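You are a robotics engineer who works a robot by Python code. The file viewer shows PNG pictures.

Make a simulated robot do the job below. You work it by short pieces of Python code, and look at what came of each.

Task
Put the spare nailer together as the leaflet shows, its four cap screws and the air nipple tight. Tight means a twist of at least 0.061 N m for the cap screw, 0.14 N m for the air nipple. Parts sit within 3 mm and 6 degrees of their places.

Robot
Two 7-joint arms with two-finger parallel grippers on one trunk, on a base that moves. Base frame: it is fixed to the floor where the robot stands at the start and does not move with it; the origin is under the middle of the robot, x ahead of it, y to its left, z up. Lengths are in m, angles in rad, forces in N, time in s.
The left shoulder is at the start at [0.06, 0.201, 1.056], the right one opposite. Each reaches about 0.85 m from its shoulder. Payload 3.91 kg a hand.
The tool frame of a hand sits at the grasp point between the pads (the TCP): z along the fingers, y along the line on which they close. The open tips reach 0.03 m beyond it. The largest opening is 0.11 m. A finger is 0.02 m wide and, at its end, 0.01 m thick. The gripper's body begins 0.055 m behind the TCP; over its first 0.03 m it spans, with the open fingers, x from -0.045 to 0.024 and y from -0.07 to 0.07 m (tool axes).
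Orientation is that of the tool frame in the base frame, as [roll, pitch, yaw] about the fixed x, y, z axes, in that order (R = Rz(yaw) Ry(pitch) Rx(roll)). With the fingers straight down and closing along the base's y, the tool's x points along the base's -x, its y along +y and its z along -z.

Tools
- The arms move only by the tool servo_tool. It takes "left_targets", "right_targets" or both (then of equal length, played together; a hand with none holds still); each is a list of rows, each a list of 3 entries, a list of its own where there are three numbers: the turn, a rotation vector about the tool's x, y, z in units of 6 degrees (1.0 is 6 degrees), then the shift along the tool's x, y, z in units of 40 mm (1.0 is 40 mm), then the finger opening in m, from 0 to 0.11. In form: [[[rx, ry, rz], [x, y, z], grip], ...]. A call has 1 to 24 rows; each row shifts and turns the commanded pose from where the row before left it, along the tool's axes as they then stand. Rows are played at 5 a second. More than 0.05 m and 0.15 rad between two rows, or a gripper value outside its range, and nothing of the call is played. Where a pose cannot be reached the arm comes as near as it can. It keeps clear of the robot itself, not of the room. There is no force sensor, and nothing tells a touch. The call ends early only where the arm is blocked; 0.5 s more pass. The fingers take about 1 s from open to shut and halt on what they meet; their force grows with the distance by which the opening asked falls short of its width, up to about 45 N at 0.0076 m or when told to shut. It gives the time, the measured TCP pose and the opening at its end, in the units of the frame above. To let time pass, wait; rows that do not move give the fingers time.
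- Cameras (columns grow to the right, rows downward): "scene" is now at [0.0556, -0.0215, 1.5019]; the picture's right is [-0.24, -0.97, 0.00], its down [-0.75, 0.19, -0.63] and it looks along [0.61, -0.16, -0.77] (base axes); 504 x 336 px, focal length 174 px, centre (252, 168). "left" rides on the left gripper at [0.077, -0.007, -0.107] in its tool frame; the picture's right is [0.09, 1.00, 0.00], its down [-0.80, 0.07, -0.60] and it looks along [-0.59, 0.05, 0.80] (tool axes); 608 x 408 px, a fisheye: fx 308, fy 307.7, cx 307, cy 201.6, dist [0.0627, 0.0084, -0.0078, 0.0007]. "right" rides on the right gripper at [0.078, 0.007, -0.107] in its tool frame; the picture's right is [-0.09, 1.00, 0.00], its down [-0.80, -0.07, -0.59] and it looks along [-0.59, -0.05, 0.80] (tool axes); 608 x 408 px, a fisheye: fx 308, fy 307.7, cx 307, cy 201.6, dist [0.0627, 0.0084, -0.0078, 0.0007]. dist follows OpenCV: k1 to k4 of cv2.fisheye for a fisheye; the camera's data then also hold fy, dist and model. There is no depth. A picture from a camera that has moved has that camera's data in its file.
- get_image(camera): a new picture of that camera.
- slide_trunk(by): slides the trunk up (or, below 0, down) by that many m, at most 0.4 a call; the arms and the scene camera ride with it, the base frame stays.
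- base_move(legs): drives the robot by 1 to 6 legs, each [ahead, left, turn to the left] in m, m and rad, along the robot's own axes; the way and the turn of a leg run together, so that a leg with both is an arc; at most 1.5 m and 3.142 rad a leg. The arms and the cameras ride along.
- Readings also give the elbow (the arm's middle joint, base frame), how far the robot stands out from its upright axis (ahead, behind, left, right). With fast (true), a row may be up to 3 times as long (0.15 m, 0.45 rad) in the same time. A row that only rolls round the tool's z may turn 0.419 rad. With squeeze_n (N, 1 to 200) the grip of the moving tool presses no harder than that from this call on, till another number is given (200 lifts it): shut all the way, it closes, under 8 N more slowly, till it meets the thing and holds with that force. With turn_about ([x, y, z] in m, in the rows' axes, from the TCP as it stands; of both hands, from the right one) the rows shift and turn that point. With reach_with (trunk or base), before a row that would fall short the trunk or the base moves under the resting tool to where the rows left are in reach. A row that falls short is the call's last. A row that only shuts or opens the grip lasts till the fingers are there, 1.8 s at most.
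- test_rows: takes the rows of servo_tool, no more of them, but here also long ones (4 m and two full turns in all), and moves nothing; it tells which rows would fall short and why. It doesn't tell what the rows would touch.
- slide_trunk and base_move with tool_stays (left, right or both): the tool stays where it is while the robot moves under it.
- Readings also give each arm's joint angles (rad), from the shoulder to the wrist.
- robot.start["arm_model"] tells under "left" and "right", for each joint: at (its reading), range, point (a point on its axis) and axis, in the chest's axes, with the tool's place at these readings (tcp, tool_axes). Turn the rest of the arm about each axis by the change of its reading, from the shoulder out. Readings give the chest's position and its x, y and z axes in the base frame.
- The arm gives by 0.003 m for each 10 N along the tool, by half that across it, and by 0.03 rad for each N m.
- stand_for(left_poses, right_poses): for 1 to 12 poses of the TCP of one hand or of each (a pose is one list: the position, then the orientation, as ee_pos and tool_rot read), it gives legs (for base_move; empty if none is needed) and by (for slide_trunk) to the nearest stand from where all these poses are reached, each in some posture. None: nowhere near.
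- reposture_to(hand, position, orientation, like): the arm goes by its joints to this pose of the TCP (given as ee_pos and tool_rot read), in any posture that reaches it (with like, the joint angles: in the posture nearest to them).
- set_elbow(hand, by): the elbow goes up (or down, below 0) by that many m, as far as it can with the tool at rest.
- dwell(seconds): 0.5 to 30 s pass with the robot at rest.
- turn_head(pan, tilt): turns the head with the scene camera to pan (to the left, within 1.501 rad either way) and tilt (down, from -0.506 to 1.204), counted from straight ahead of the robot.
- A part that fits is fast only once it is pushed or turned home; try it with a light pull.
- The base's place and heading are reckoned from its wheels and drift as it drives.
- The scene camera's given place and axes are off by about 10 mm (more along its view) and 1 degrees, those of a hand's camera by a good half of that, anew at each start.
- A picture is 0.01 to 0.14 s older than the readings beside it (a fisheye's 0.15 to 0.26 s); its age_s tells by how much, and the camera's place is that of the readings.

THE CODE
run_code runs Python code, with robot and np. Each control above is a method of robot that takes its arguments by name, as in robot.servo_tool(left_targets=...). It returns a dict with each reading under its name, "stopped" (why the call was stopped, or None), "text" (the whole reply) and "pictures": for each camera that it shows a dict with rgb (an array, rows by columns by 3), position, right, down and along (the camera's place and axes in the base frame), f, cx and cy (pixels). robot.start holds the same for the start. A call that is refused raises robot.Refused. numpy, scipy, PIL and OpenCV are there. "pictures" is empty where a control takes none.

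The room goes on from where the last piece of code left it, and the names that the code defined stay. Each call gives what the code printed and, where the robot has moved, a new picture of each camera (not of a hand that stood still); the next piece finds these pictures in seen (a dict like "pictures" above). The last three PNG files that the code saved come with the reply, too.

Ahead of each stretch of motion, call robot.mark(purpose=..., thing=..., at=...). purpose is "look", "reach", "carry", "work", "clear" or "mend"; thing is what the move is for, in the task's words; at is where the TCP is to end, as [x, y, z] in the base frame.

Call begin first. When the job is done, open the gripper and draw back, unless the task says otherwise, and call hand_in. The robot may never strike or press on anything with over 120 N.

Request:
begin()

```text
The code runs in /workdir/runs/start0.
clock: 0.0
left_ee_pos: [0.4355, 0.0938, 1.1382]
left_tool_rot: [3.14, -0.001, 3.141]
left_finger_gap: 0.1099
left_joint angles: [-0.424, 0.372, 0.091, 1.463, -0.337, 1.491, 0.571]
left_elbow: [0.1714, 0.261, 1.3678]
right_ee_pos: [0.387, -0.2224, 1.167]
right_tool_rot: [-3.141, -0.001, 3.139]
right_finger_gap: 0.11
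right_joint angles: [-0.007, 0.082, 0.286, 1.597, -0.358, 1.569, 0.312]
right_elbow: [0.0888, -0.316, 1.3741]
trunk travel left (down, up): [-0.5, 0.09]
robot x, y, heading: [-0.0018, 0.0027, -0.002]
stands out: [0.487, 0.287, 0.335, 0.389]
chest position: [0.0009, 0.001, 1.0552]
chest axes: [[1.0, 0.0, -0.0015], [0.0, 1.0, 0.0003], [0.0015, -0.0003, 1.0]]
head pan, tilt: [-0.248, 0.883]
at 0 s; pictures: scene, right, left
```

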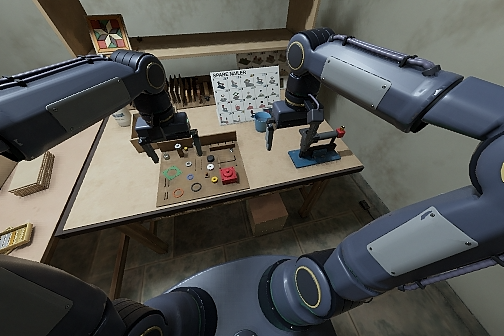

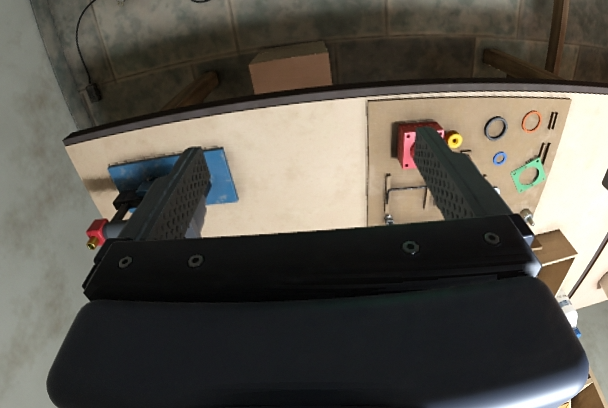

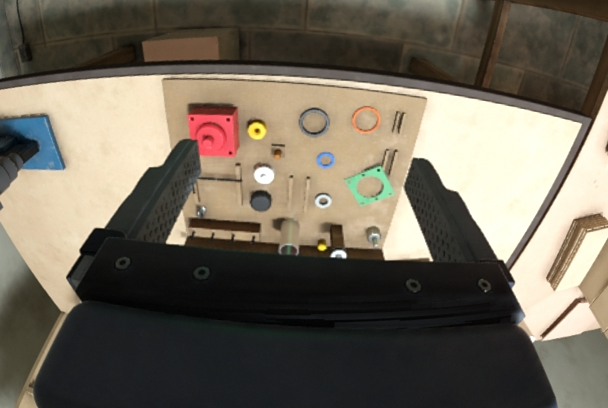

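```python
import numpy as np, cv2, json
from PIL import Image
print(robot.start.keys())
for k,v in robot.start.items():
    if k!='pictures': print(k, v if k!='text' else '')
for k,v in robot.start['pictures'].items():
    print(k,{a:(b if a!='rgb' else b.shape) for a,b in v.items()})
def up(p,name,box=None,s=3):
    im=Image.fromarray(p['rgb'] if isinstance(p,dict) else p)
    if box: im=im.crop(box)
    im=im.resize((int(im.width*s),int(im.height*s)),Image.LANCZOS)
    im.save(name)
P=robot.start['pictures']
up(P['scene'],'a.png',(120,50,370,220),5)
up(P['left'],'b.png',(150,60,450,280),4)
```

```text
dict_keys(['stopped', 'text', 'clock', 'left_ee_pos', 'left_tool_rot', 'left_finger_gap', 'left_joint angles', 'left_elbow', 'right_ee_pos', 'right_tool_rot', 'right_finger_gap', 'right_joint angles', 'right_elbow', 'trunk travel left (down, up)', 'robot x, y, heading', 'stands out', 'chest position', 'chest axes', 'head pan, tilt', 'pictures', 'arm_model'])
stopped None
text 
clock 0.0
left_ee_pos [0.4355, 0.0938, 1.1382]
left_tool_rot [3.14, -0.001, 3.141]
left_finger_gap 0.1099
left_joint angles [-0.424, 0.372, 0.091, 1.463, -0.337, 1.491, 0.571]
left_elbow [0.1714, 0.261, 1.3678]
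right_ee_pos [0.387, -0.2224, 1.167]
right_tool_rot [-3.141, -0.001, 3.139]
right_finger_gap 0.11
right_joint angles [-0.007, 0.082, 0.286, 1.597, -0.358, 1.569, 0.312]
right_elbow [0.0888, -0.316, 1.3741]
trunk travel left (down, up) [-0.5, 0.09]
robot x, y, heading [-0.0018, 0.0027, -0.002]
stands out [0.487, 0.287, 0.335, 0.389]
chest position [0.0009, 0.001, 1.0552]
chest axes [[1.0, 0.0, -0.0015], [0.0, 1.0, 0.0003], [0.0015, -0.0003, 1.0]]
head pan, tilt [-0.248, 0.883]
arm_model {'left': {'at': [-0.42481, 0.37245, 0.08988, 1.46259, -0.33772, 1.49016, 0.56985], 'range': [[-2.25147, 2.25147], [-1.46608, 2.05949], [-2.56563, 2.56563], [0.03491, 2.6529], [-2.86234, 2.86234], [-2.00713, 2.00713], [-3.00197, 3.00197]], 'point': [[0.0587, 0.1465, -0.1509], [0.0584, 0.2017, 0.0002], [0.0919, 0.2199, 0.0942], [0.17, 0.2622, 0.3135], [0.2538, 0.2085, 0.3057], [0.4319, 0.0944, 0.289], [0.4321, 0.0944, 0.219]], 'axis': [[-0.0014, 0.3432, 0.9393], [0.4127, 0.8558, -0.3121], [-0.3302, -0.1788, -0.9268], [0.4873, 0.8087, -0.3296], [-0.8394, 0.5378, 0.0787], [0.5395, 0.842, 0.0008], [-0.002, 0.0003, 1.0]], 'slides': [False, False, False, False, False, False, False], 'tcp': [0.4323, 0.0943, 0.084], 'tool_axes': [[-1.0, 0.0, -0.002], [0.0, 1.0, -0.0003], [0.002, -0.0003, -1.0]]}, 'right': {'at': [-0.00611, 0.08221, 0.28554, 1.59715, -0.35779, 1.5694, 0.31259], 'range': [[-2.25147, 2.25147], [-1.46608, 2.05949], [-2.56563, 2.56563], [0.03491, 2.6529], [-2.86234, 2.86234], [-2.00713, 2.00713], [-3.00197, 3.00197]], 'point': [[0.0587, -0.1459, -0.1508], [0.0584, -0.2011, 0.0004], [0.0666, -0.2356, 0.0953], [0.0857, -0.3163, 0.317], [0.1808, -0.2858, 0.3171], [0.3827, -0.2208, 0.3173], [0.3829, -0.2208, 0.2473]], 'axis': [[0.0014, 0.3426, -0.9395], [-0.0067, 0.9395, 0.3426], [0.0807, -0.341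, 0.9366], [-0.2872, 0.8919, 0.3494], [0.952, 0.306, 0.0012], [-0.306, 0.952, -0.0008], [0.0028, 0.0, -1.0]], 'slides': [False, False, False, False, False, False, False], 'tcp': [0.3833, -0.2208, 0.1123], 'tool_axes': [[-1.0, 0.0016, -0.0028], [0.0016, 1.0, 0.0], [0.0028, 0.0, -1.0]]}}
scene {'position': array([ 0.0556, -0.0215,  1.5019]), 'right': array([-2.450e-01, -9.695e-01,  1.000e-04]), 'down': array([-0.7501,  0.1895, -0.6336]), 'along': array([ 0.6143, -0.1553, -0.7737]), 'f': 173.7, 'cx': 252.0, 'cy': 168.0, 'age_s': 0.048, 'rgb': (336, 504, 3)}
right {'position': array([ 0.309 , -0.2143,  1.2731]), 'right': array([0.0905, 0.9959, 0.0018]), 'down': array([ 0.8014, -0.0739,  0.5936]), 'along': array([ 0.5912, -0.0523, -0.8048]), 'f': 308.0, 'cx': 307.0, 'cy': 201.6, 'fy': 307.7, 'dist': array([ 0.0627,  0.0084, -0.0078,  0.0007]), 'model': 'fisheye', 'age_s': 0.218, 'rgb': (408, 608, 3)}
left {'position': array([0.3586, 0.0859, 1.2454]), 'right': array([-8.750e-02,  9.961e-01,  8.000e-04]), 'down': array([0.8013, 0.0699, 0.5942]), 'along': array([ 0.5919,  0.0527, -0.8043]), 'f': 308.0, 'cx': 307.0, 'cy': 201.6, 'fy': 307.7, 'dist': array([ 0.0627,  0.0084, -0.0078,  0.0007]), 'model': 'fisheye', 'age_s': 0.179, 'rgb': (408, 608, 3)}
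at 0 s; pictures: a.png, b.png
```

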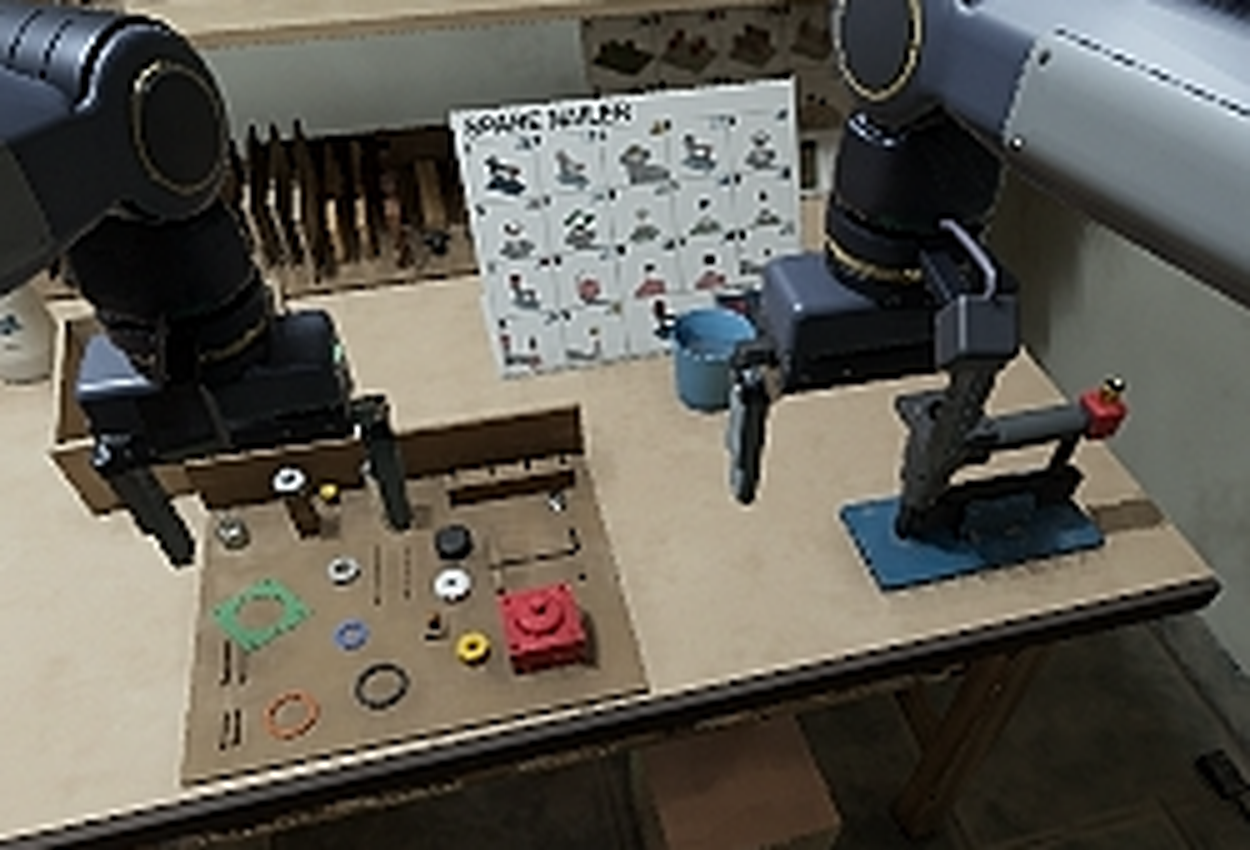

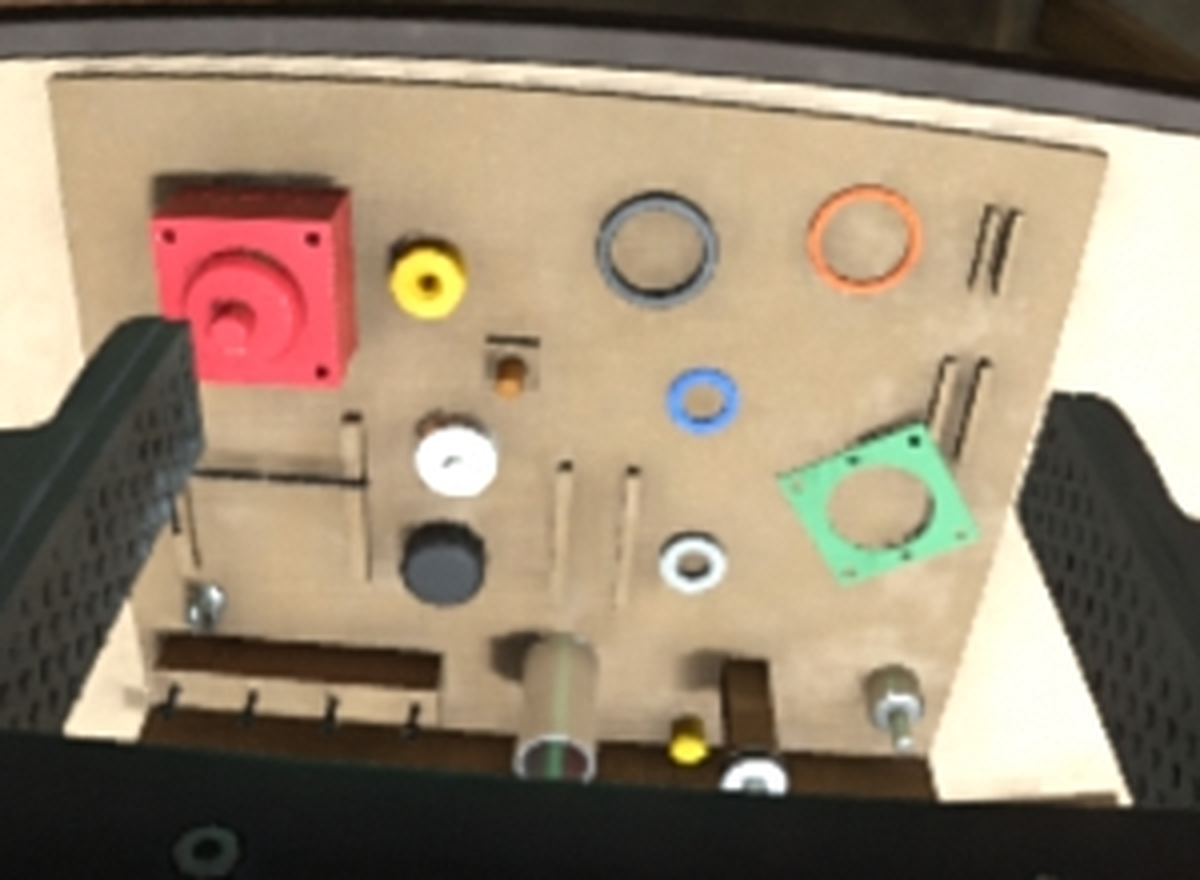

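```python
from scipy.spatial.transform import Rotation as Rot
def ray(p,u,v):
    if p.get('model')=='fisheye':
        x=(u-p['cx'])/p['f']; y=(v-p['cy'])/p['fy']
        td=np.hypot(x,y); k=p['dist']; t=td
        for _ in range(20):
            f=t*(1+k[0]*t**2+k[1]*t**4+k[2]*t**6+k[3]*t**8)-td
            df=1+3*k[0]*t**2+5*k[1]*t**4+7*k[2]*t**6+9*k[3]*t**8
            t-=f/df
        s=np.sin(t)/td if td>1e-9 else 1
        d=np.array([x*s,y*s,np.cos(t)])
    else:
        d=np.array([(u-p['cx'])/p['f'],(v-p['cy'])/p['f'],1.]); d/=np.linalg.norm(d)
    return np.array(p['position']), d[0]*np.array(p['right'])+d[1]*np.array(p['down'])+d[2]*np.array(p['along'])
def proj(p,X):
    X=np.asarray(X,float); d=X-np.array(p['position'])
    x=d@np.array(p['right']); y=d@np.array(p['down']); z=d@np.array(p['along'])
    if p.get('model')=='fisheye':
        r=np.hypot(x,y); t=np.arctan2(r,z); k=p['dist']
        td=t*(1+k[0]*t**2+k[1]*t**4+k[2]*t**6+k[3]*t**8)
        s=td/np.maximum(r,1e-12)
        return np.stack([p['cx']+p['f']*x*s,p['cy']+p['fy']*y*s],-1)
    return np.stack([p['cx']+p['f']*x/z,p['cy']+p['f']*y/z],-1)
def onz(p,u,v,z):
    o,d=ray(p,u,v); return o+d*(z-o[2])/d[2]
def tri(obs):
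    A=np.zeros((3,3)); b=np.zeros(3); R=[]
    for p,u,v in obs:
        o,d=ray(p,u,v); M=np.eye(3)-np.outer(d,d); A+=M; b+=M@o; R.append((o,M))
    X=np.linalg.solve(A,b)
    return X,[round(float(np.linalg.norm(M@(X-o))),4) for o,M in R]
np.set_printoptions(precision=4,suppress=True)
S,L,Rr=P['scene'],P['left'],P['right']
print('orange',tri([(S,120+291/5,50+714/5),(L,150+864/4,60+239/4),(Rr,531,121)]))
print('grey ring',tri([(S,120+381/5,50+685/5),(L,150+657/4,60+250/4),(Rr,495,127.5)]))
print('blue',tri([(S,120+351/5,50+634/5),(L,150+703/4,60+401/4),(Rr,500,158)]))
print('mat corner',tri([(S,120+650/5,50+689/5),(L,150+50/4,60+76/4),(Rr,367,100)]))
up(P['right'],'a.png',(50,100,330,280),4)
up(P['right'],'b.png',(340,80,608,260),4)
```

```text
orange (array([0.519 , 0.1903, 0.8153]), [0.0206, 0.003, 0.0178])
grey ring (array([0.5314, 0.1121, 0.8153]), [0.0194, 0.0023, 0.0174])
blue (array([0.5938, 0.1369, 0.818 ]), [0.0207, 0.0036, 0.0173])
mat corner (array([ 0.4764, -0.1247,  0.8055]), [0.0146, 0.0048, 0.0142])
at 0 s; pictures: a.png, b.png
```

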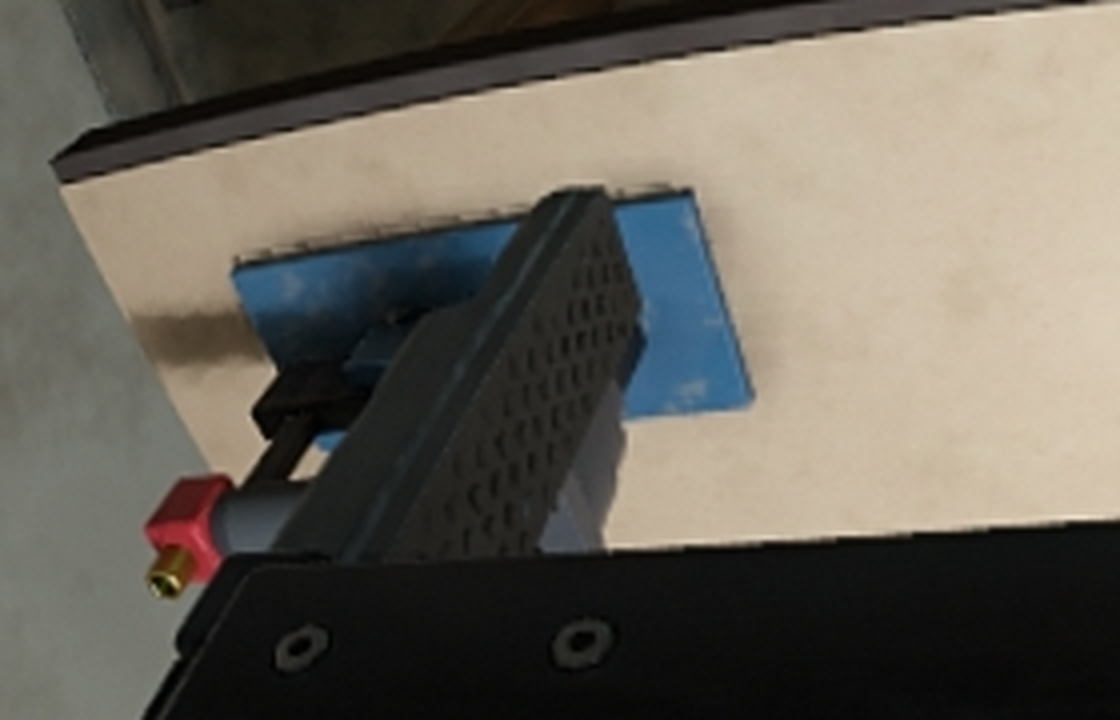

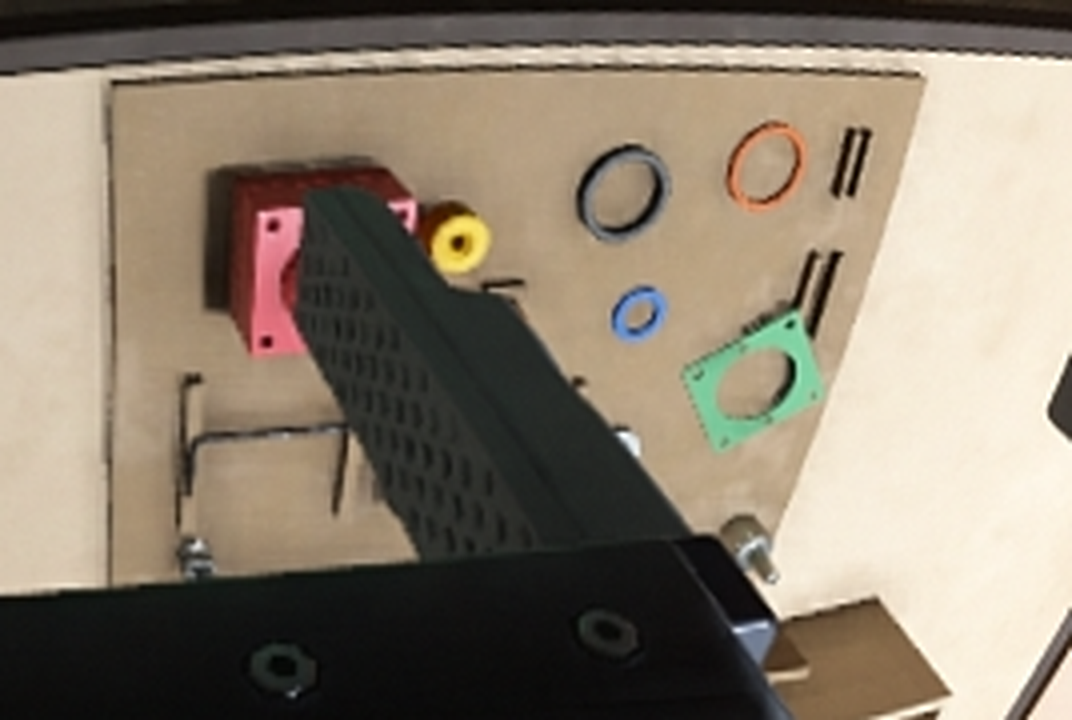

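```python
print('orange',tri([(L,150+864/4,60+239/4),(Rr,340+767/4,80+166/4)]))
print('grey ring',tri([(L,150+657/4,60+250/4),(Rr,340+623/4,80+192/4)]))
print('blue',tri([(L,150+703/4,60+401/4),(Rr,340+639/4,80+314/4)]))
for z in (0.80,0.82,0.84):
  print(z)
  for n,(u,v) in dict(leafBL=(503,376),leafBR=(800,345),cup=(715,395),standL=(885,588),standFL=(842,505),standR=(1100,548),edge=(1215,585),matNR=(650,689),matNL=(183,780),boxR=(583,450),red=(548,660)).items():
    print(' ',n,onz(S,120+u/5,50+v/5,z))
up(S,'a.png',(200,55,300,135),12)
```

```text
orange (array([0.5182, 0.1931, 0.7953]), [0.0054, 0.0054])
grey ring (array([0.5313, 0.1135, 0.795 ]), [0.0053, 0.0053])
blue (array([0.596 , 0.1389, 0.7957]), [0.005, 0.005])
0.8
  leafBL [ 1.0141 -0.0519  0.8   ]
  leafBR [ 0.9834 -0.4522  0.8   ]
  cup [ 0.9084 -0.3097  0.8   ]
  standL [ 0.5578 -0.3914  0.8   ]
  standFL [ 0.6832 -0.3933  0.8   ]
  standR [ 0.5529 -0.6409  0.8   ]
  edge [ 0.4768 -0.7288  0.8   ]
  matNR [ 0.4967 -0.1232  0.8   ]
  matNL [0.5055 0.3006 0.8   ]
  boxR [ 0.8467 -0.1259  0.8   ]
  red [ 0.5538 -0.0343  0.8   ]
0.82
  leafBL [ 0.9868 -0.051   0.82  ]
  leafBR [ 0.9569 -0.4399  0.82  ]
  cup [ 0.8841 -0.3015  0.82  ]
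  standL [ 0.5435 -0.3808  0.82  ]
  standFL [ 0.6654 -0.3827  0.82  ]
  standR [ 0.5388 -0.6232  0.82  ]
  edge [ 0.4648 -0.7087  0.82  ]
  matNR [ 0.4841 -0.1203  0.82  ]
  matNL [0.4926 0.2914 0.82  ]
  boxR [ 0.8242 -0.1229  0.82  ]
  red [ 0.5396 -0.0339  0.82  ]
0.84
  leafBL [ 0.9595 -0.0502  0.84  ]
  leafBR [ 0.9305 -0.4276  0.84  ]
  cup [ 0.8598 -0.2933  0.84  ]
  standL [ 0.5292 -0.3703  0.84  ]
  standFL [ 0.6475 -0.3721  0.84  ]
  standR [ 0.5246 -0.6056  0.84  ]
  edge [ 0.4528 -0.6885  0.84  ]
  matNR [ 0.4716 -0.1174  0.84  ]
  matNL [0.4798 0.2822 0.84  ]
  boxR [ 0.8016 -0.12    0.84  ]
  red [ 0.5254 -0.0335  0.84  ]
at 0 s; pictures: a.png
```

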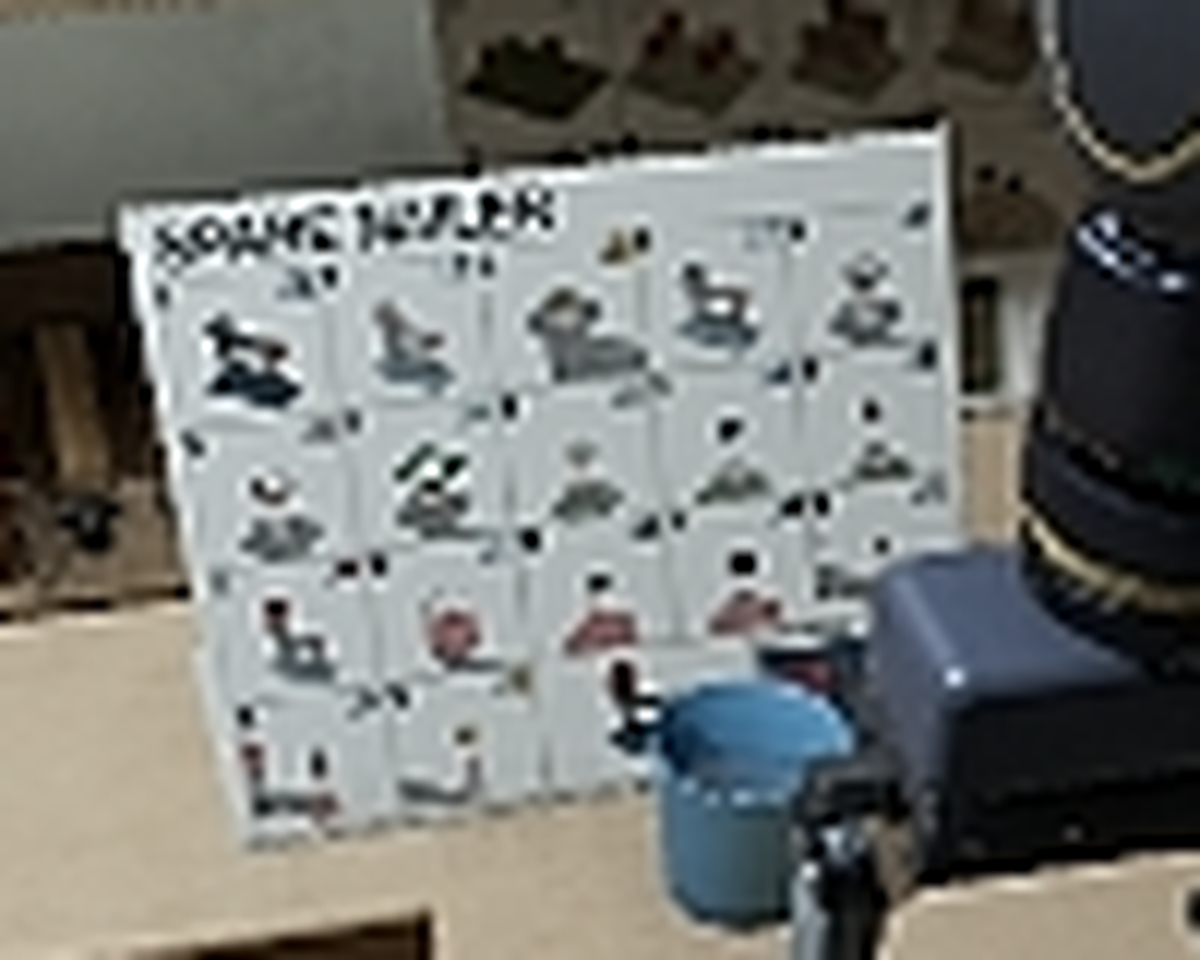

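```python
for x in (1.0,1.05,1.1,1.15):
    o,d=ray(S,200+118/12,55+207/12); a=o+d*(x-o[0])/d[0]
    o,d=ray(S,200+946/12,55+123/12); b=o+d*(x-0.03-o[0])/d[0]
    print(a,b)
import pickle,os,time
ST={'last':robot.start}
LOG=[]
def RPY(r): return Rot.from_euler('xyz',r).as_matrix()
def pose(h):
    r=ST['last']; return np.array(r[h+'_ee_pos'],float),RPY(r[h+'_tool_rot'])
def Rdown(yaw=0,pitch=0,roll=0):
    # yaw (deg) about base z ; pitch>0 : fingers swing toward the heading (away from camera side); roll about heading
    R0=np.diag([-1.,1,-1])
    return Rot.from_euler('z',yaw,degrees=True).as_matrix()@Rot.from_euler('x',roll,degrees=True).as_matrix()@Rot.from_euler('y',-pitch,degrees=True).as_matrix()@R0
def rows_from(p0,R0,poses):
    rows=[]
    for p,R,g in poses:
        rv=Rot.from_matrix(R0.T@R).as_rotvec()/np.radians(6)
        t=R0.T@(p-p0)/0.04
        rows.append([[float(a) for a in rv],[float(a) for a in t],float(g)])
        p0,R0=p,R
    return rows
def lin(p0,R0,g0,p1,R1,g1,step=0.04,astep=0.13,n=None):
    rv=Rot.from_matrix(R0.T@R1).as_rotvec()
    if n is None: n=max(1,int(np.ceil(max(np.linalg.norm(p1-p0)/step,np.linalg.norm(rv)/astep)-1e-6)))
    return [(p0+(p1-p0)*i/n,R0@Rot.from_rotvec(rv*i/n).as_matrix(),g0+(g1-g0)*i/n) for i in range(1,n+1)]
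p0,R0=pose('right')
print(Rdown(0,55))
for tgt in ([0.86,-0.25,1.02],[0.9,-0.25,1.02],[0.9,-0.15,0.98]):
    rows=rows_from(p0,R0,lin(p0,R0,0.11,np.array(tgt),Rdown(0,55),0.11))
    r=robot.test_rows(right_targets=rows); print(len(rows),r['text'])
```

```text
[ 1.     -0.0427  1.1332] [ 0.97   -0.3954  1.1444]
[ 1.05   -0.0438  1.1137] [ 1.02   -0.4159  1.1248]
[ 1.1    -0.0449  1.0942] [ 1.07   -0.4363  1.1053]
[ 1.15   -0.0461  1.0747] [ 1.12   -0.4568  1.0857]
[[-0.5736  0.      0.8192]
 [ 0.      1.      0.    ]
 [-0.8192  0.     -0.5736]]
13 every row is in reach
14 right hand would fall short: row 14 (row 14: joint 4 at its end (1 is at the shoulder); short by 0.039 m and 0.07 rad; no clear posture reaches the last pose from here; it does with the base 0.1 m ahead and 0.0 to the left; with reach_with the robot looks for a place from which the rows are in reach)
14 right hand would fall short: row 14 (row 14: joint 4 at its end (1 is at the shoulder); short by 0.033 m and 0.052 rad; no clear posture reaches the last pose from here; it does with the base 0.1 m ahead and 0.0 to the left; with reach_with the robot looks for a place from which the rows are in reach)
at 0 s; pictures: scene
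```

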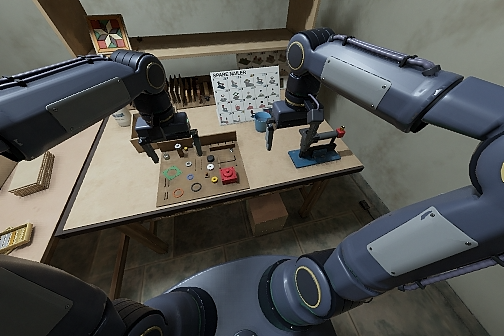

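```python
for z in (0.15,0.25,0.35): print('base front',onz(S,250,256,z))
for z in (0,0.2,0.3): print('box',onz(S,254,236,0),onz(S,252,222,z),onz(S,288,214,z))
print('legs',onz(S,305,217,0),onz(S,160,252,0),onz(S,118,298,0))
print('nipple',tri([(S,120+1115/5,50+385/5),(Rr,50+165/4,100+582/4)]))
print('standL',tri([(S,120+885/5,50+588/5),(Rr,50+694/4,100+192/4)]))
print('standFL',tri([(S,120+842/5,50+505/5),(Rr,50+753/4,100+403/4)]))
o,d=ray(S,304,131)
for x in (0.55,0.6,0.65): print(o+d*(x-o[0])/d[0])
AM=robot.start['arm_model']
def fk(h,q,allp=False):
    m=AM[h]; Rm=np.eye(3); t=np.zeros(3); pts=[];axs=[]
    for i in range(7):
        a=np.array(m['axis'][i]); a=a/np.linalg.norm(a); p=np.array(m['point'][i])
        pts.append(Rm@p+t); axs.append(Rm@a)
        Ri=Rot.from_rotvec(a*(q[i]-m['at'][i])).as_matrix()
        t=Rm@(p-Ri@p)+t; Rm=Rm@Ri
    T=Rm@np.array(m['tcp'])+t; RR=Rm@np.array(m['tool_axes']).T
    return (T,RR,np.array(pts),np.array(axs)) if allp else (T,RR)
def ik(h,p,R,q0,chest,it=100,marg=0.05):
    q=np.array(q0,float); lo,hi=np.array(AM[h]['range']).T; p=np.array(p)-chest
    for _ in range(it):
        T,RR,pts,axs=fk(h,q,True)
        e=np.r_[p-T,0.3*Rot.from_matrix(R@RR.T).as_rotvec()]
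        if np.linalg.norm(e)<2e-4: break
        J=np.vstack([np.cross(axs,T-pts).T,0.3*axs.T])
        dq=J.T@np.linalg.solve(J@J.T+1e-3*np.eye(6),e)
        dq*=min(1,0.3/np.abs(dq).max())
        q=np.clip(q+dq,lo+marg,hi-marg)
    return q,np.linalg.norm(e)
for h in ('left','right'):
    T,RR,pts,axs=fk(h,robot.start[h+'_joint angles'],True); print(T+np.array(robot.start['chest position']),np.linalg.norm(pts[3]-pts[1]),np.linalg.norm(pts[5]-pts[3]))
up(S,'a.png',None,3)
```

```text
base front [ 0.3484 -0.0809  0.15  ]
base front [ 0.3268 -0.0765  0.25  ]
base front [ 0.3051 -0.0721  0.35  ]
box [ 0.5228 -0.1571  0.    ] [ 0.6453 -0.1706  0.    ] [ 0.6377 -0.5097  0.    ]
box [ 0.5228 -0.1571  0.    ] [ 0.5668 -0.1508  0.2   ] [ 0.5602 -0.4447  0.2   ]
box [ 0.5228 -0.1571  0.    ] [ 0.5275 -0.1408  0.3   ] [ 0.5214 -0.4122  0.3   ]
legs [ 0.5728 -0.6486  0.    ] [0.5858 0.604  0.    ] [0.3467 0.8624 0.    ]
nipple (array([ 0.588 , -0.5892,  0.9854]), [0.0132, 0.0132])
standL (array([ 0.4843, -0.3415,  0.8995]), [0.0035, 0.0035])
standFL (array([ 0.5534, -0.3253,  0.9365]), [0.0082, 0.0082])
[ 0.55   -0.3643  1.0513]
[ 0.6    -0.399   1.0057]
[ 0.65   -0.4337  0.9601]
[0.4328 0.0953 1.1393] 0.3380409738540628 0.3120075319595304
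[ 0.3843 -0.2194  1.1678] 0.33801167139546595 0.3119765055293458
at 0 s; pictures: a.png
```

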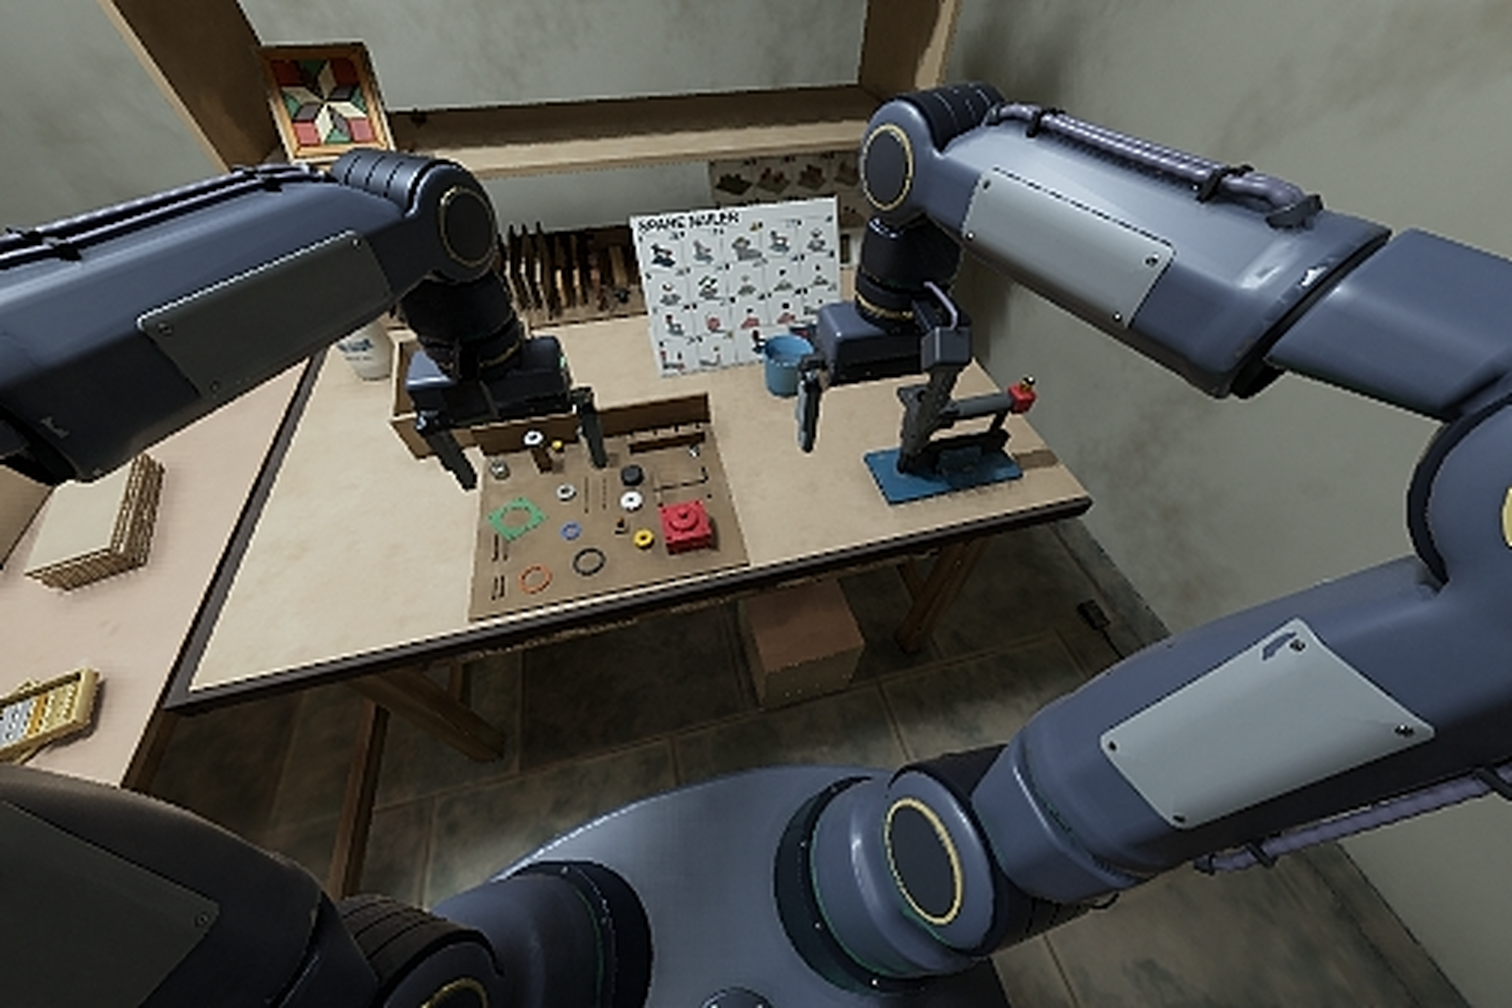

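```python
def rec(r):
    ST['last']=r
    return r
def snap(c,tag=''):
    r=robot.get_image(camera=c); p=r['pictures'][c]; p=dict(p)
    if c!='scene':
        p['tp']=np.array(r.get(c+'_ee_pos',ST['last'][c+'_ee_pos'])); p['tR']=RPY(r.get(c+'_tool_rot',ST['last'][c+'_tool_rot'])); p['gap']=r.get(c+'_finger_gap',ST['last'][c+'_finger_gap'])
    p['cam']=c; p['tag']=tag; p['id']=len(LOG); LOG.append(p); return p
robot.mark(purpose='reach',thing='spare nailer, its parts and the leaflet',at=[0.547,-0.362,1.167])
r=rec(robot.base_move(legs=[[0.16,-0.14,0]])); print(r['text'])
r=robot.get_image(camera='right'); print(r.keys(), r['text'])
s1=snap('scene'); l1=snap('left'); r1=snap('right')
```

```text
clock: 2.0
left_ee_pos: [0.5937, -0.0481, 1.1392]
left_tool_rot: [3.139, -0.003, 3.139]
left_finger_gap: 0.1099
left_joint angles: [-0.426, 0.375, 0.091, 1.459, -0.337, 1.492, 0.569]
left_elbow: [0.3335, 0.1212, 1.3716]
right_ee_pos: [0.5463, -0.363, 1.1659]
right_tool_rot: [3.141, -0.002, 3.138]
right_finger_gap: 0.11
right_joint angles: [-0.005, 0.084, 0.284, 1.595, -0.358, 1.571, 0.312]
right_elbow: [0.2453, -0.4544, 1.3726]
trunk travel left (down, up): [-0.5, 0.09]
robot x, y, heading: [0.1579, -0.1418, 0.002]
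stands out: [0.489, 0.287, 0.335, 0.389]
chest position: [0.1608, -0.1396, 1.0552]
chest axes: [[1.0, -0.0024, -0.0018], [0.0024, 1.0, 0.0005], [0.0018, -0.0005, 1.0]]
head pan, tilt: [-0.248, 0.883]
dict_keys(['stopped', 'text', 'taken', 'pictures']) taken
at 2 s; pictures: scene, right, left
```

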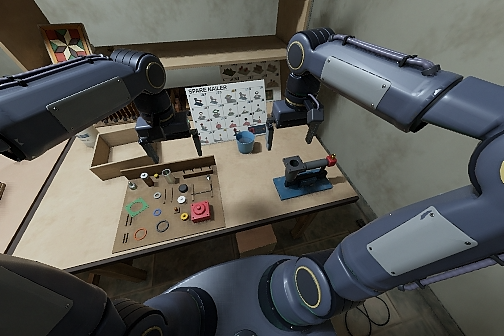

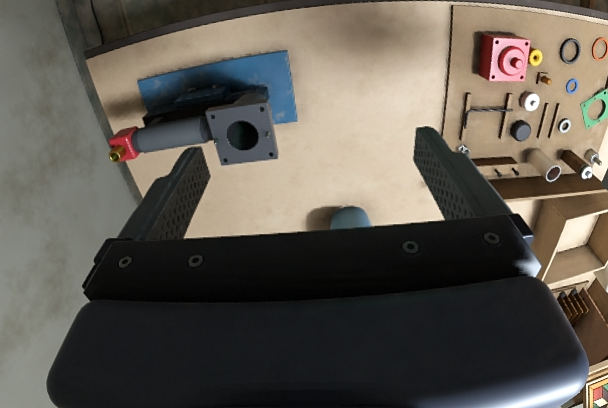

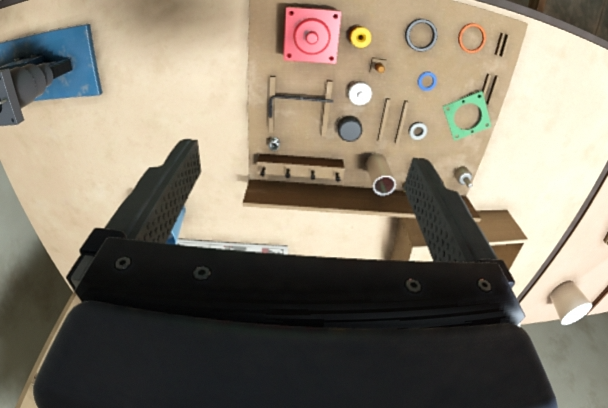

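```python
up(r1,'a.png',(90,40,320,180),5)
up(l1,'b.png',(235,0,535,220),4)
up(s1,'c.png',(90,70,350,255),5)
print('head',tri([(s1,293,162),(r1,242,135)]))
print('cup',onz(s1,245.5,149,0.80),onz(s1,245.5,137,0.89))
print('leaf',onz(s1,201,144.5,0.80),onz(s1,267,134,0.80))
```

```text
head (array([ 0.5753, -0.4151,  1.0296]), [0.008, 0.008])
cup [ 0.917  -0.3031  0.8   ] [ 0.9155 -0.3055  0.89  ]
leaf [ 1.0183 -0.0584  0.8   ] [ 1.013  -0.4624  0.8   ]
at 2 s; pictures: a.png, b.png, c.png
```

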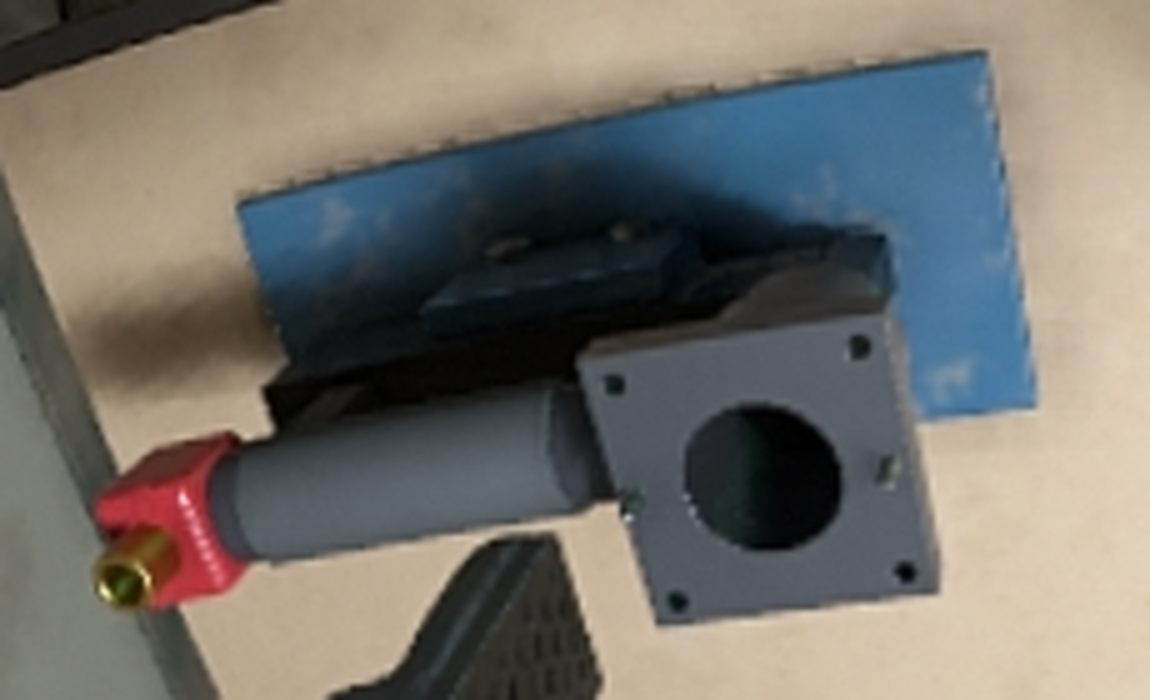

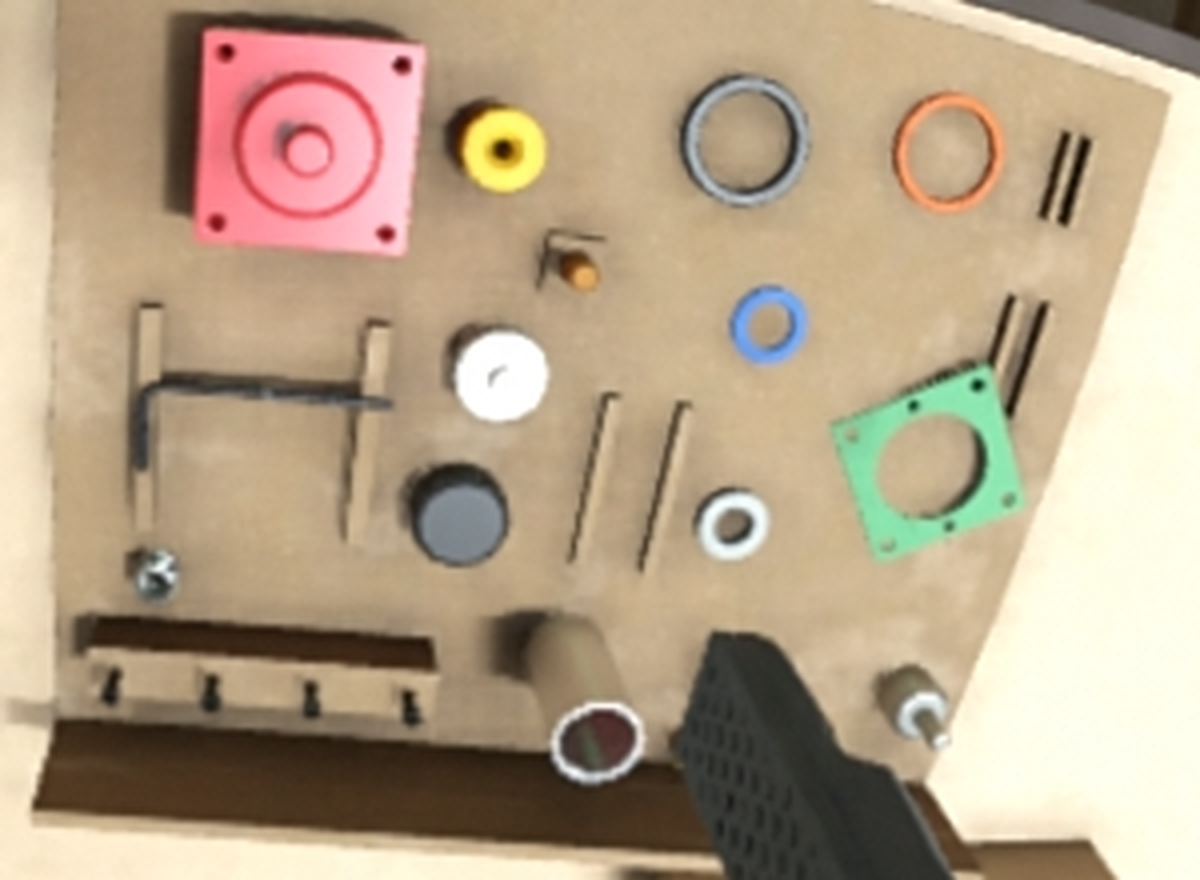

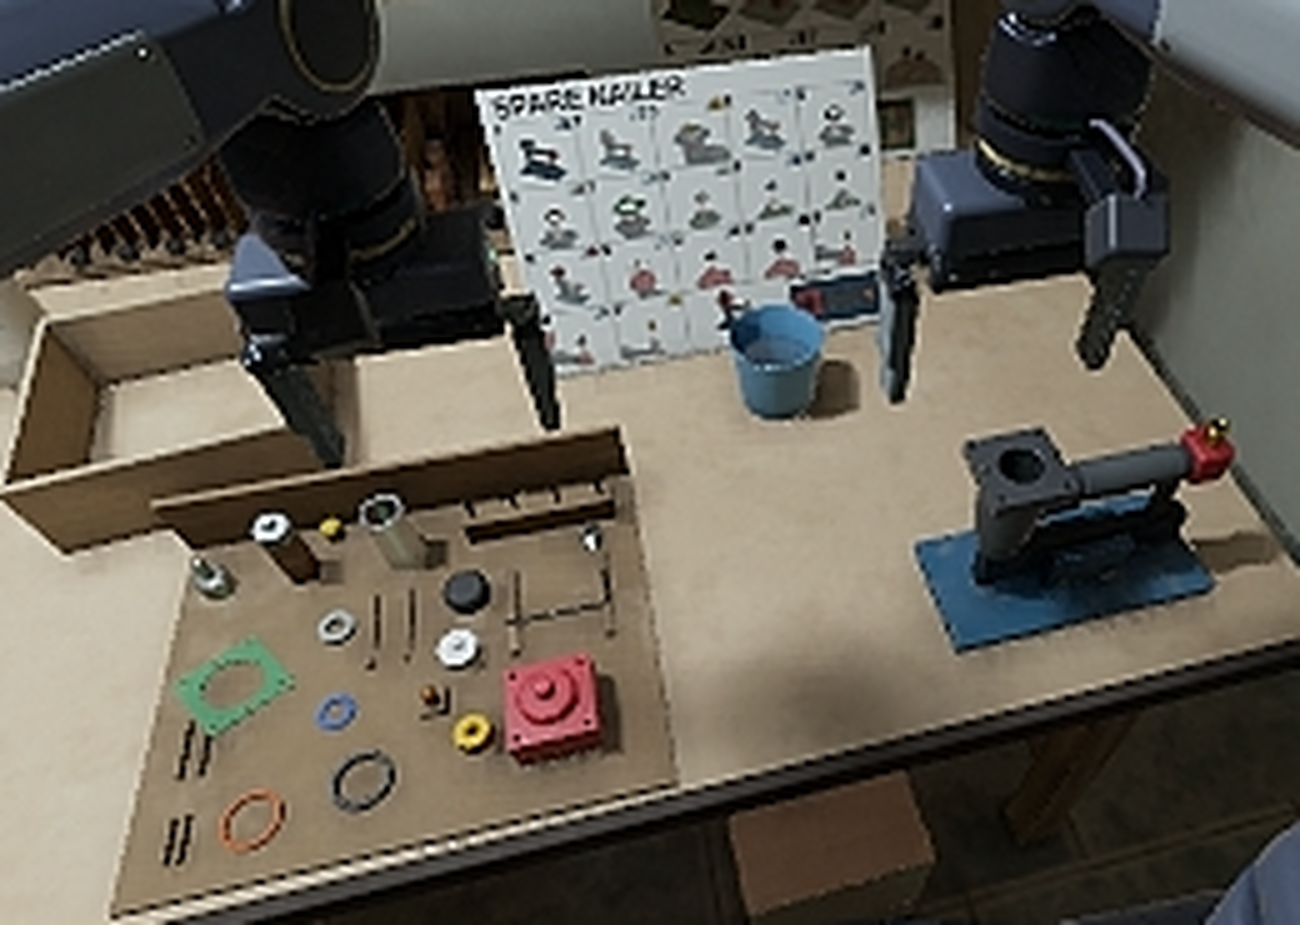

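```python
GRIP={'left':0.11,'right':0.11}
def ease(n):
    # fractions for n rows: gentle start and end
    if n<=2: return [(i+1)/n for i in range(n)]
    w=np.ones(n); w[0]=0.55; w[-1]=0.45
    if n>5: w[1]=0.9; w[-2]=0.8
    return list(np.cumsum(w)/w.sum())
def path(p0,R0,g0,wps,step=0.045,astep=0.135,blend=True):
    # wps: list of (p,R,g[,step]) ; polyline in time with rounded corners
    Ps=[np.array(p0,float)];Rs=[R0];Gs=[g0];D=[]
    for w in wps:
        p=np.array(w[0],float) if w[0] is not None else Ps[-1]; R=w[1] if w[1] is not None else Rs[-1]; g=w[2] if w[2] is not None else Gs[-1]
        st=w[3] if len(w)>3 else step
        rv=Rot.from_matrix(Rs[-1].T@R).as_rotvec()
        al=astep if np.linalg.norm(rv[:2])>1e-3 or np.linalg.norm(p-Ps[-1])>1e-3 else astep
        D.append(max(np.linalg.norm(p-Ps[-1])/st,np.linalg.norm(rv)/al,1e-6)); Ps.append(p);Rs.append(R);Gs.append(g)
    T=np.r_[0,np.cumsum(D)]
    n=1
    while True:
        fr=ease(n)
        if np.max(np.diff(np.r_[0,fr]))*T[-1]<=1.0001: break
        n+=1
    out=[]
    for f in fr:
        t=f*T[-1]; i=min(np.searchsorted(T,t,side='left')-1,len(D)-1); i=max(i,0); u=min(1,(t-T[i])/D[i])
        rv=Rot.from_matrix(Rs[i].T@Rs[i+1]).as_rotvec()
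        out.append((Ps[i]+(Ps[i+1]-Ps[i])*u,Rs[i]@Rot.from_rotvec(rv*u).as_matrix(),Gs[i]+(Gs[i+1]-Gs[i])*u))
    return out
def short(r,hs=('left','right')):
    s='t=%s'%r.get('clock')
    if r['stopped']: s+=' STOPPED: %s'%r['stopped']
    for h in hs: s+='\n %s pos %s rot %s gap %s q %s'%(h,r[h+'_ee_pos'],r[h+'_tool_rot'],r[h+'_finger_gap'],r[h+'_joint angles'])
    print(s)
CMD={}
def play(h,poses,start,test=False,quiet=False,**kw):
    rows=rows_from(start[0],start[1],poses)
    if test:
        print(len(rows),robot.test_rows(**{h+'_targets':rows[:24]})['text']); return
    for i in range(0,len(rows),24):
        r=rec(robot.servo_tool(**{h+'_targets':rows[i:i+24]},**kw))
        if r['stopped']: break
    GRIP[h]=poses[-1][2]; CMD[h]=(poses[-1][0],poses[-1][1])
    p,R=pose(h)
    if not quiet:
        short(r,(h,)); print('  err mm',np.round((p-poses[-1][0])*1000,1),'deg',np.round(np.degrees(Rot.from_matrix(R@poses[-1][1].T).as_rotvec()),2))
    return r
def go(h,wps,step=0.045,astep=0.135,test=False,frm=None,**kw):
    st=frm or pose(h)
    return play(h,path(st[0],st[1],GRIP[h],wps,step,astep),st,test,**kw)
tg=[0.93,-0.26,1.04]
go('right',[(tg,Rdown(0,50),0.11)],test=True)
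robot.mark(purpose='look',thing='the leaflet',at=tg)
r=go('right',[(tg,Rdown(0,50),0.11)]); print(r['text'])
r2=snap('right'); s2=snap('scene')
Image.fromarray(r2['rgb'][::-1,::-1]).resize((1824,1224),Image.LANCZOS).save('a.png')
```

```text
11 every row is in reach
t=4.6
 right pos [0.9294, -0.2601, 1.0399] rot [3.136, 0.874, 3.136] gap 0.11 q [-0.182, 0.946, 0.066, 1.009, -0.977, 0.518, 0.74]
  err mm [-0.6 -0.1 -0.1] deg [ 0.21 -0.08 -0.07]
clock: 4.6
left_ee_pos: [0.5943, -0.0479, 1.1396]
left_tool_rot: [3.14, -0.001, 3.139]
left_finger_gap: 0.1099
left_joint angles: [-0.428, 0.37, 0.091, 1.463, -0.337, 1.494, 0.571]
left_elbow: [0.3305, 0.1186, 1.3675]
right_ee_pos: [0.9294, -0.2601, 1.0399]
right_tool_rot: [3.136, 0.874, 3.136]
right_finger_gap: 0.11
right_joint angles: [-0.182, 0.946, 0.066, 1.009, -0.977, 0.518, 0.74]
right_elbow: [0.4884, -0.3657, 1.258]
right joints allow a turn about the tool's z of: [3.316, -3.84]
trunk travel left (down, up): [-0.5, 0.09]
robot x, y, heading: [0.1577, -0.1418, 0.002]
stands out: [0.8, 0.287, 0.336, 0.294]
chest position: [0.1612, -0.1404, 1.0552]
chest axes: [[1.0, -0.0024, -0.0024], [0.0024, 1.0, 0.0], [0.0024, 0.0, 1.0]]
head pan, tilt: [-0.248, 0.883]
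at 5 s; pictures: scene, right, a.png
```

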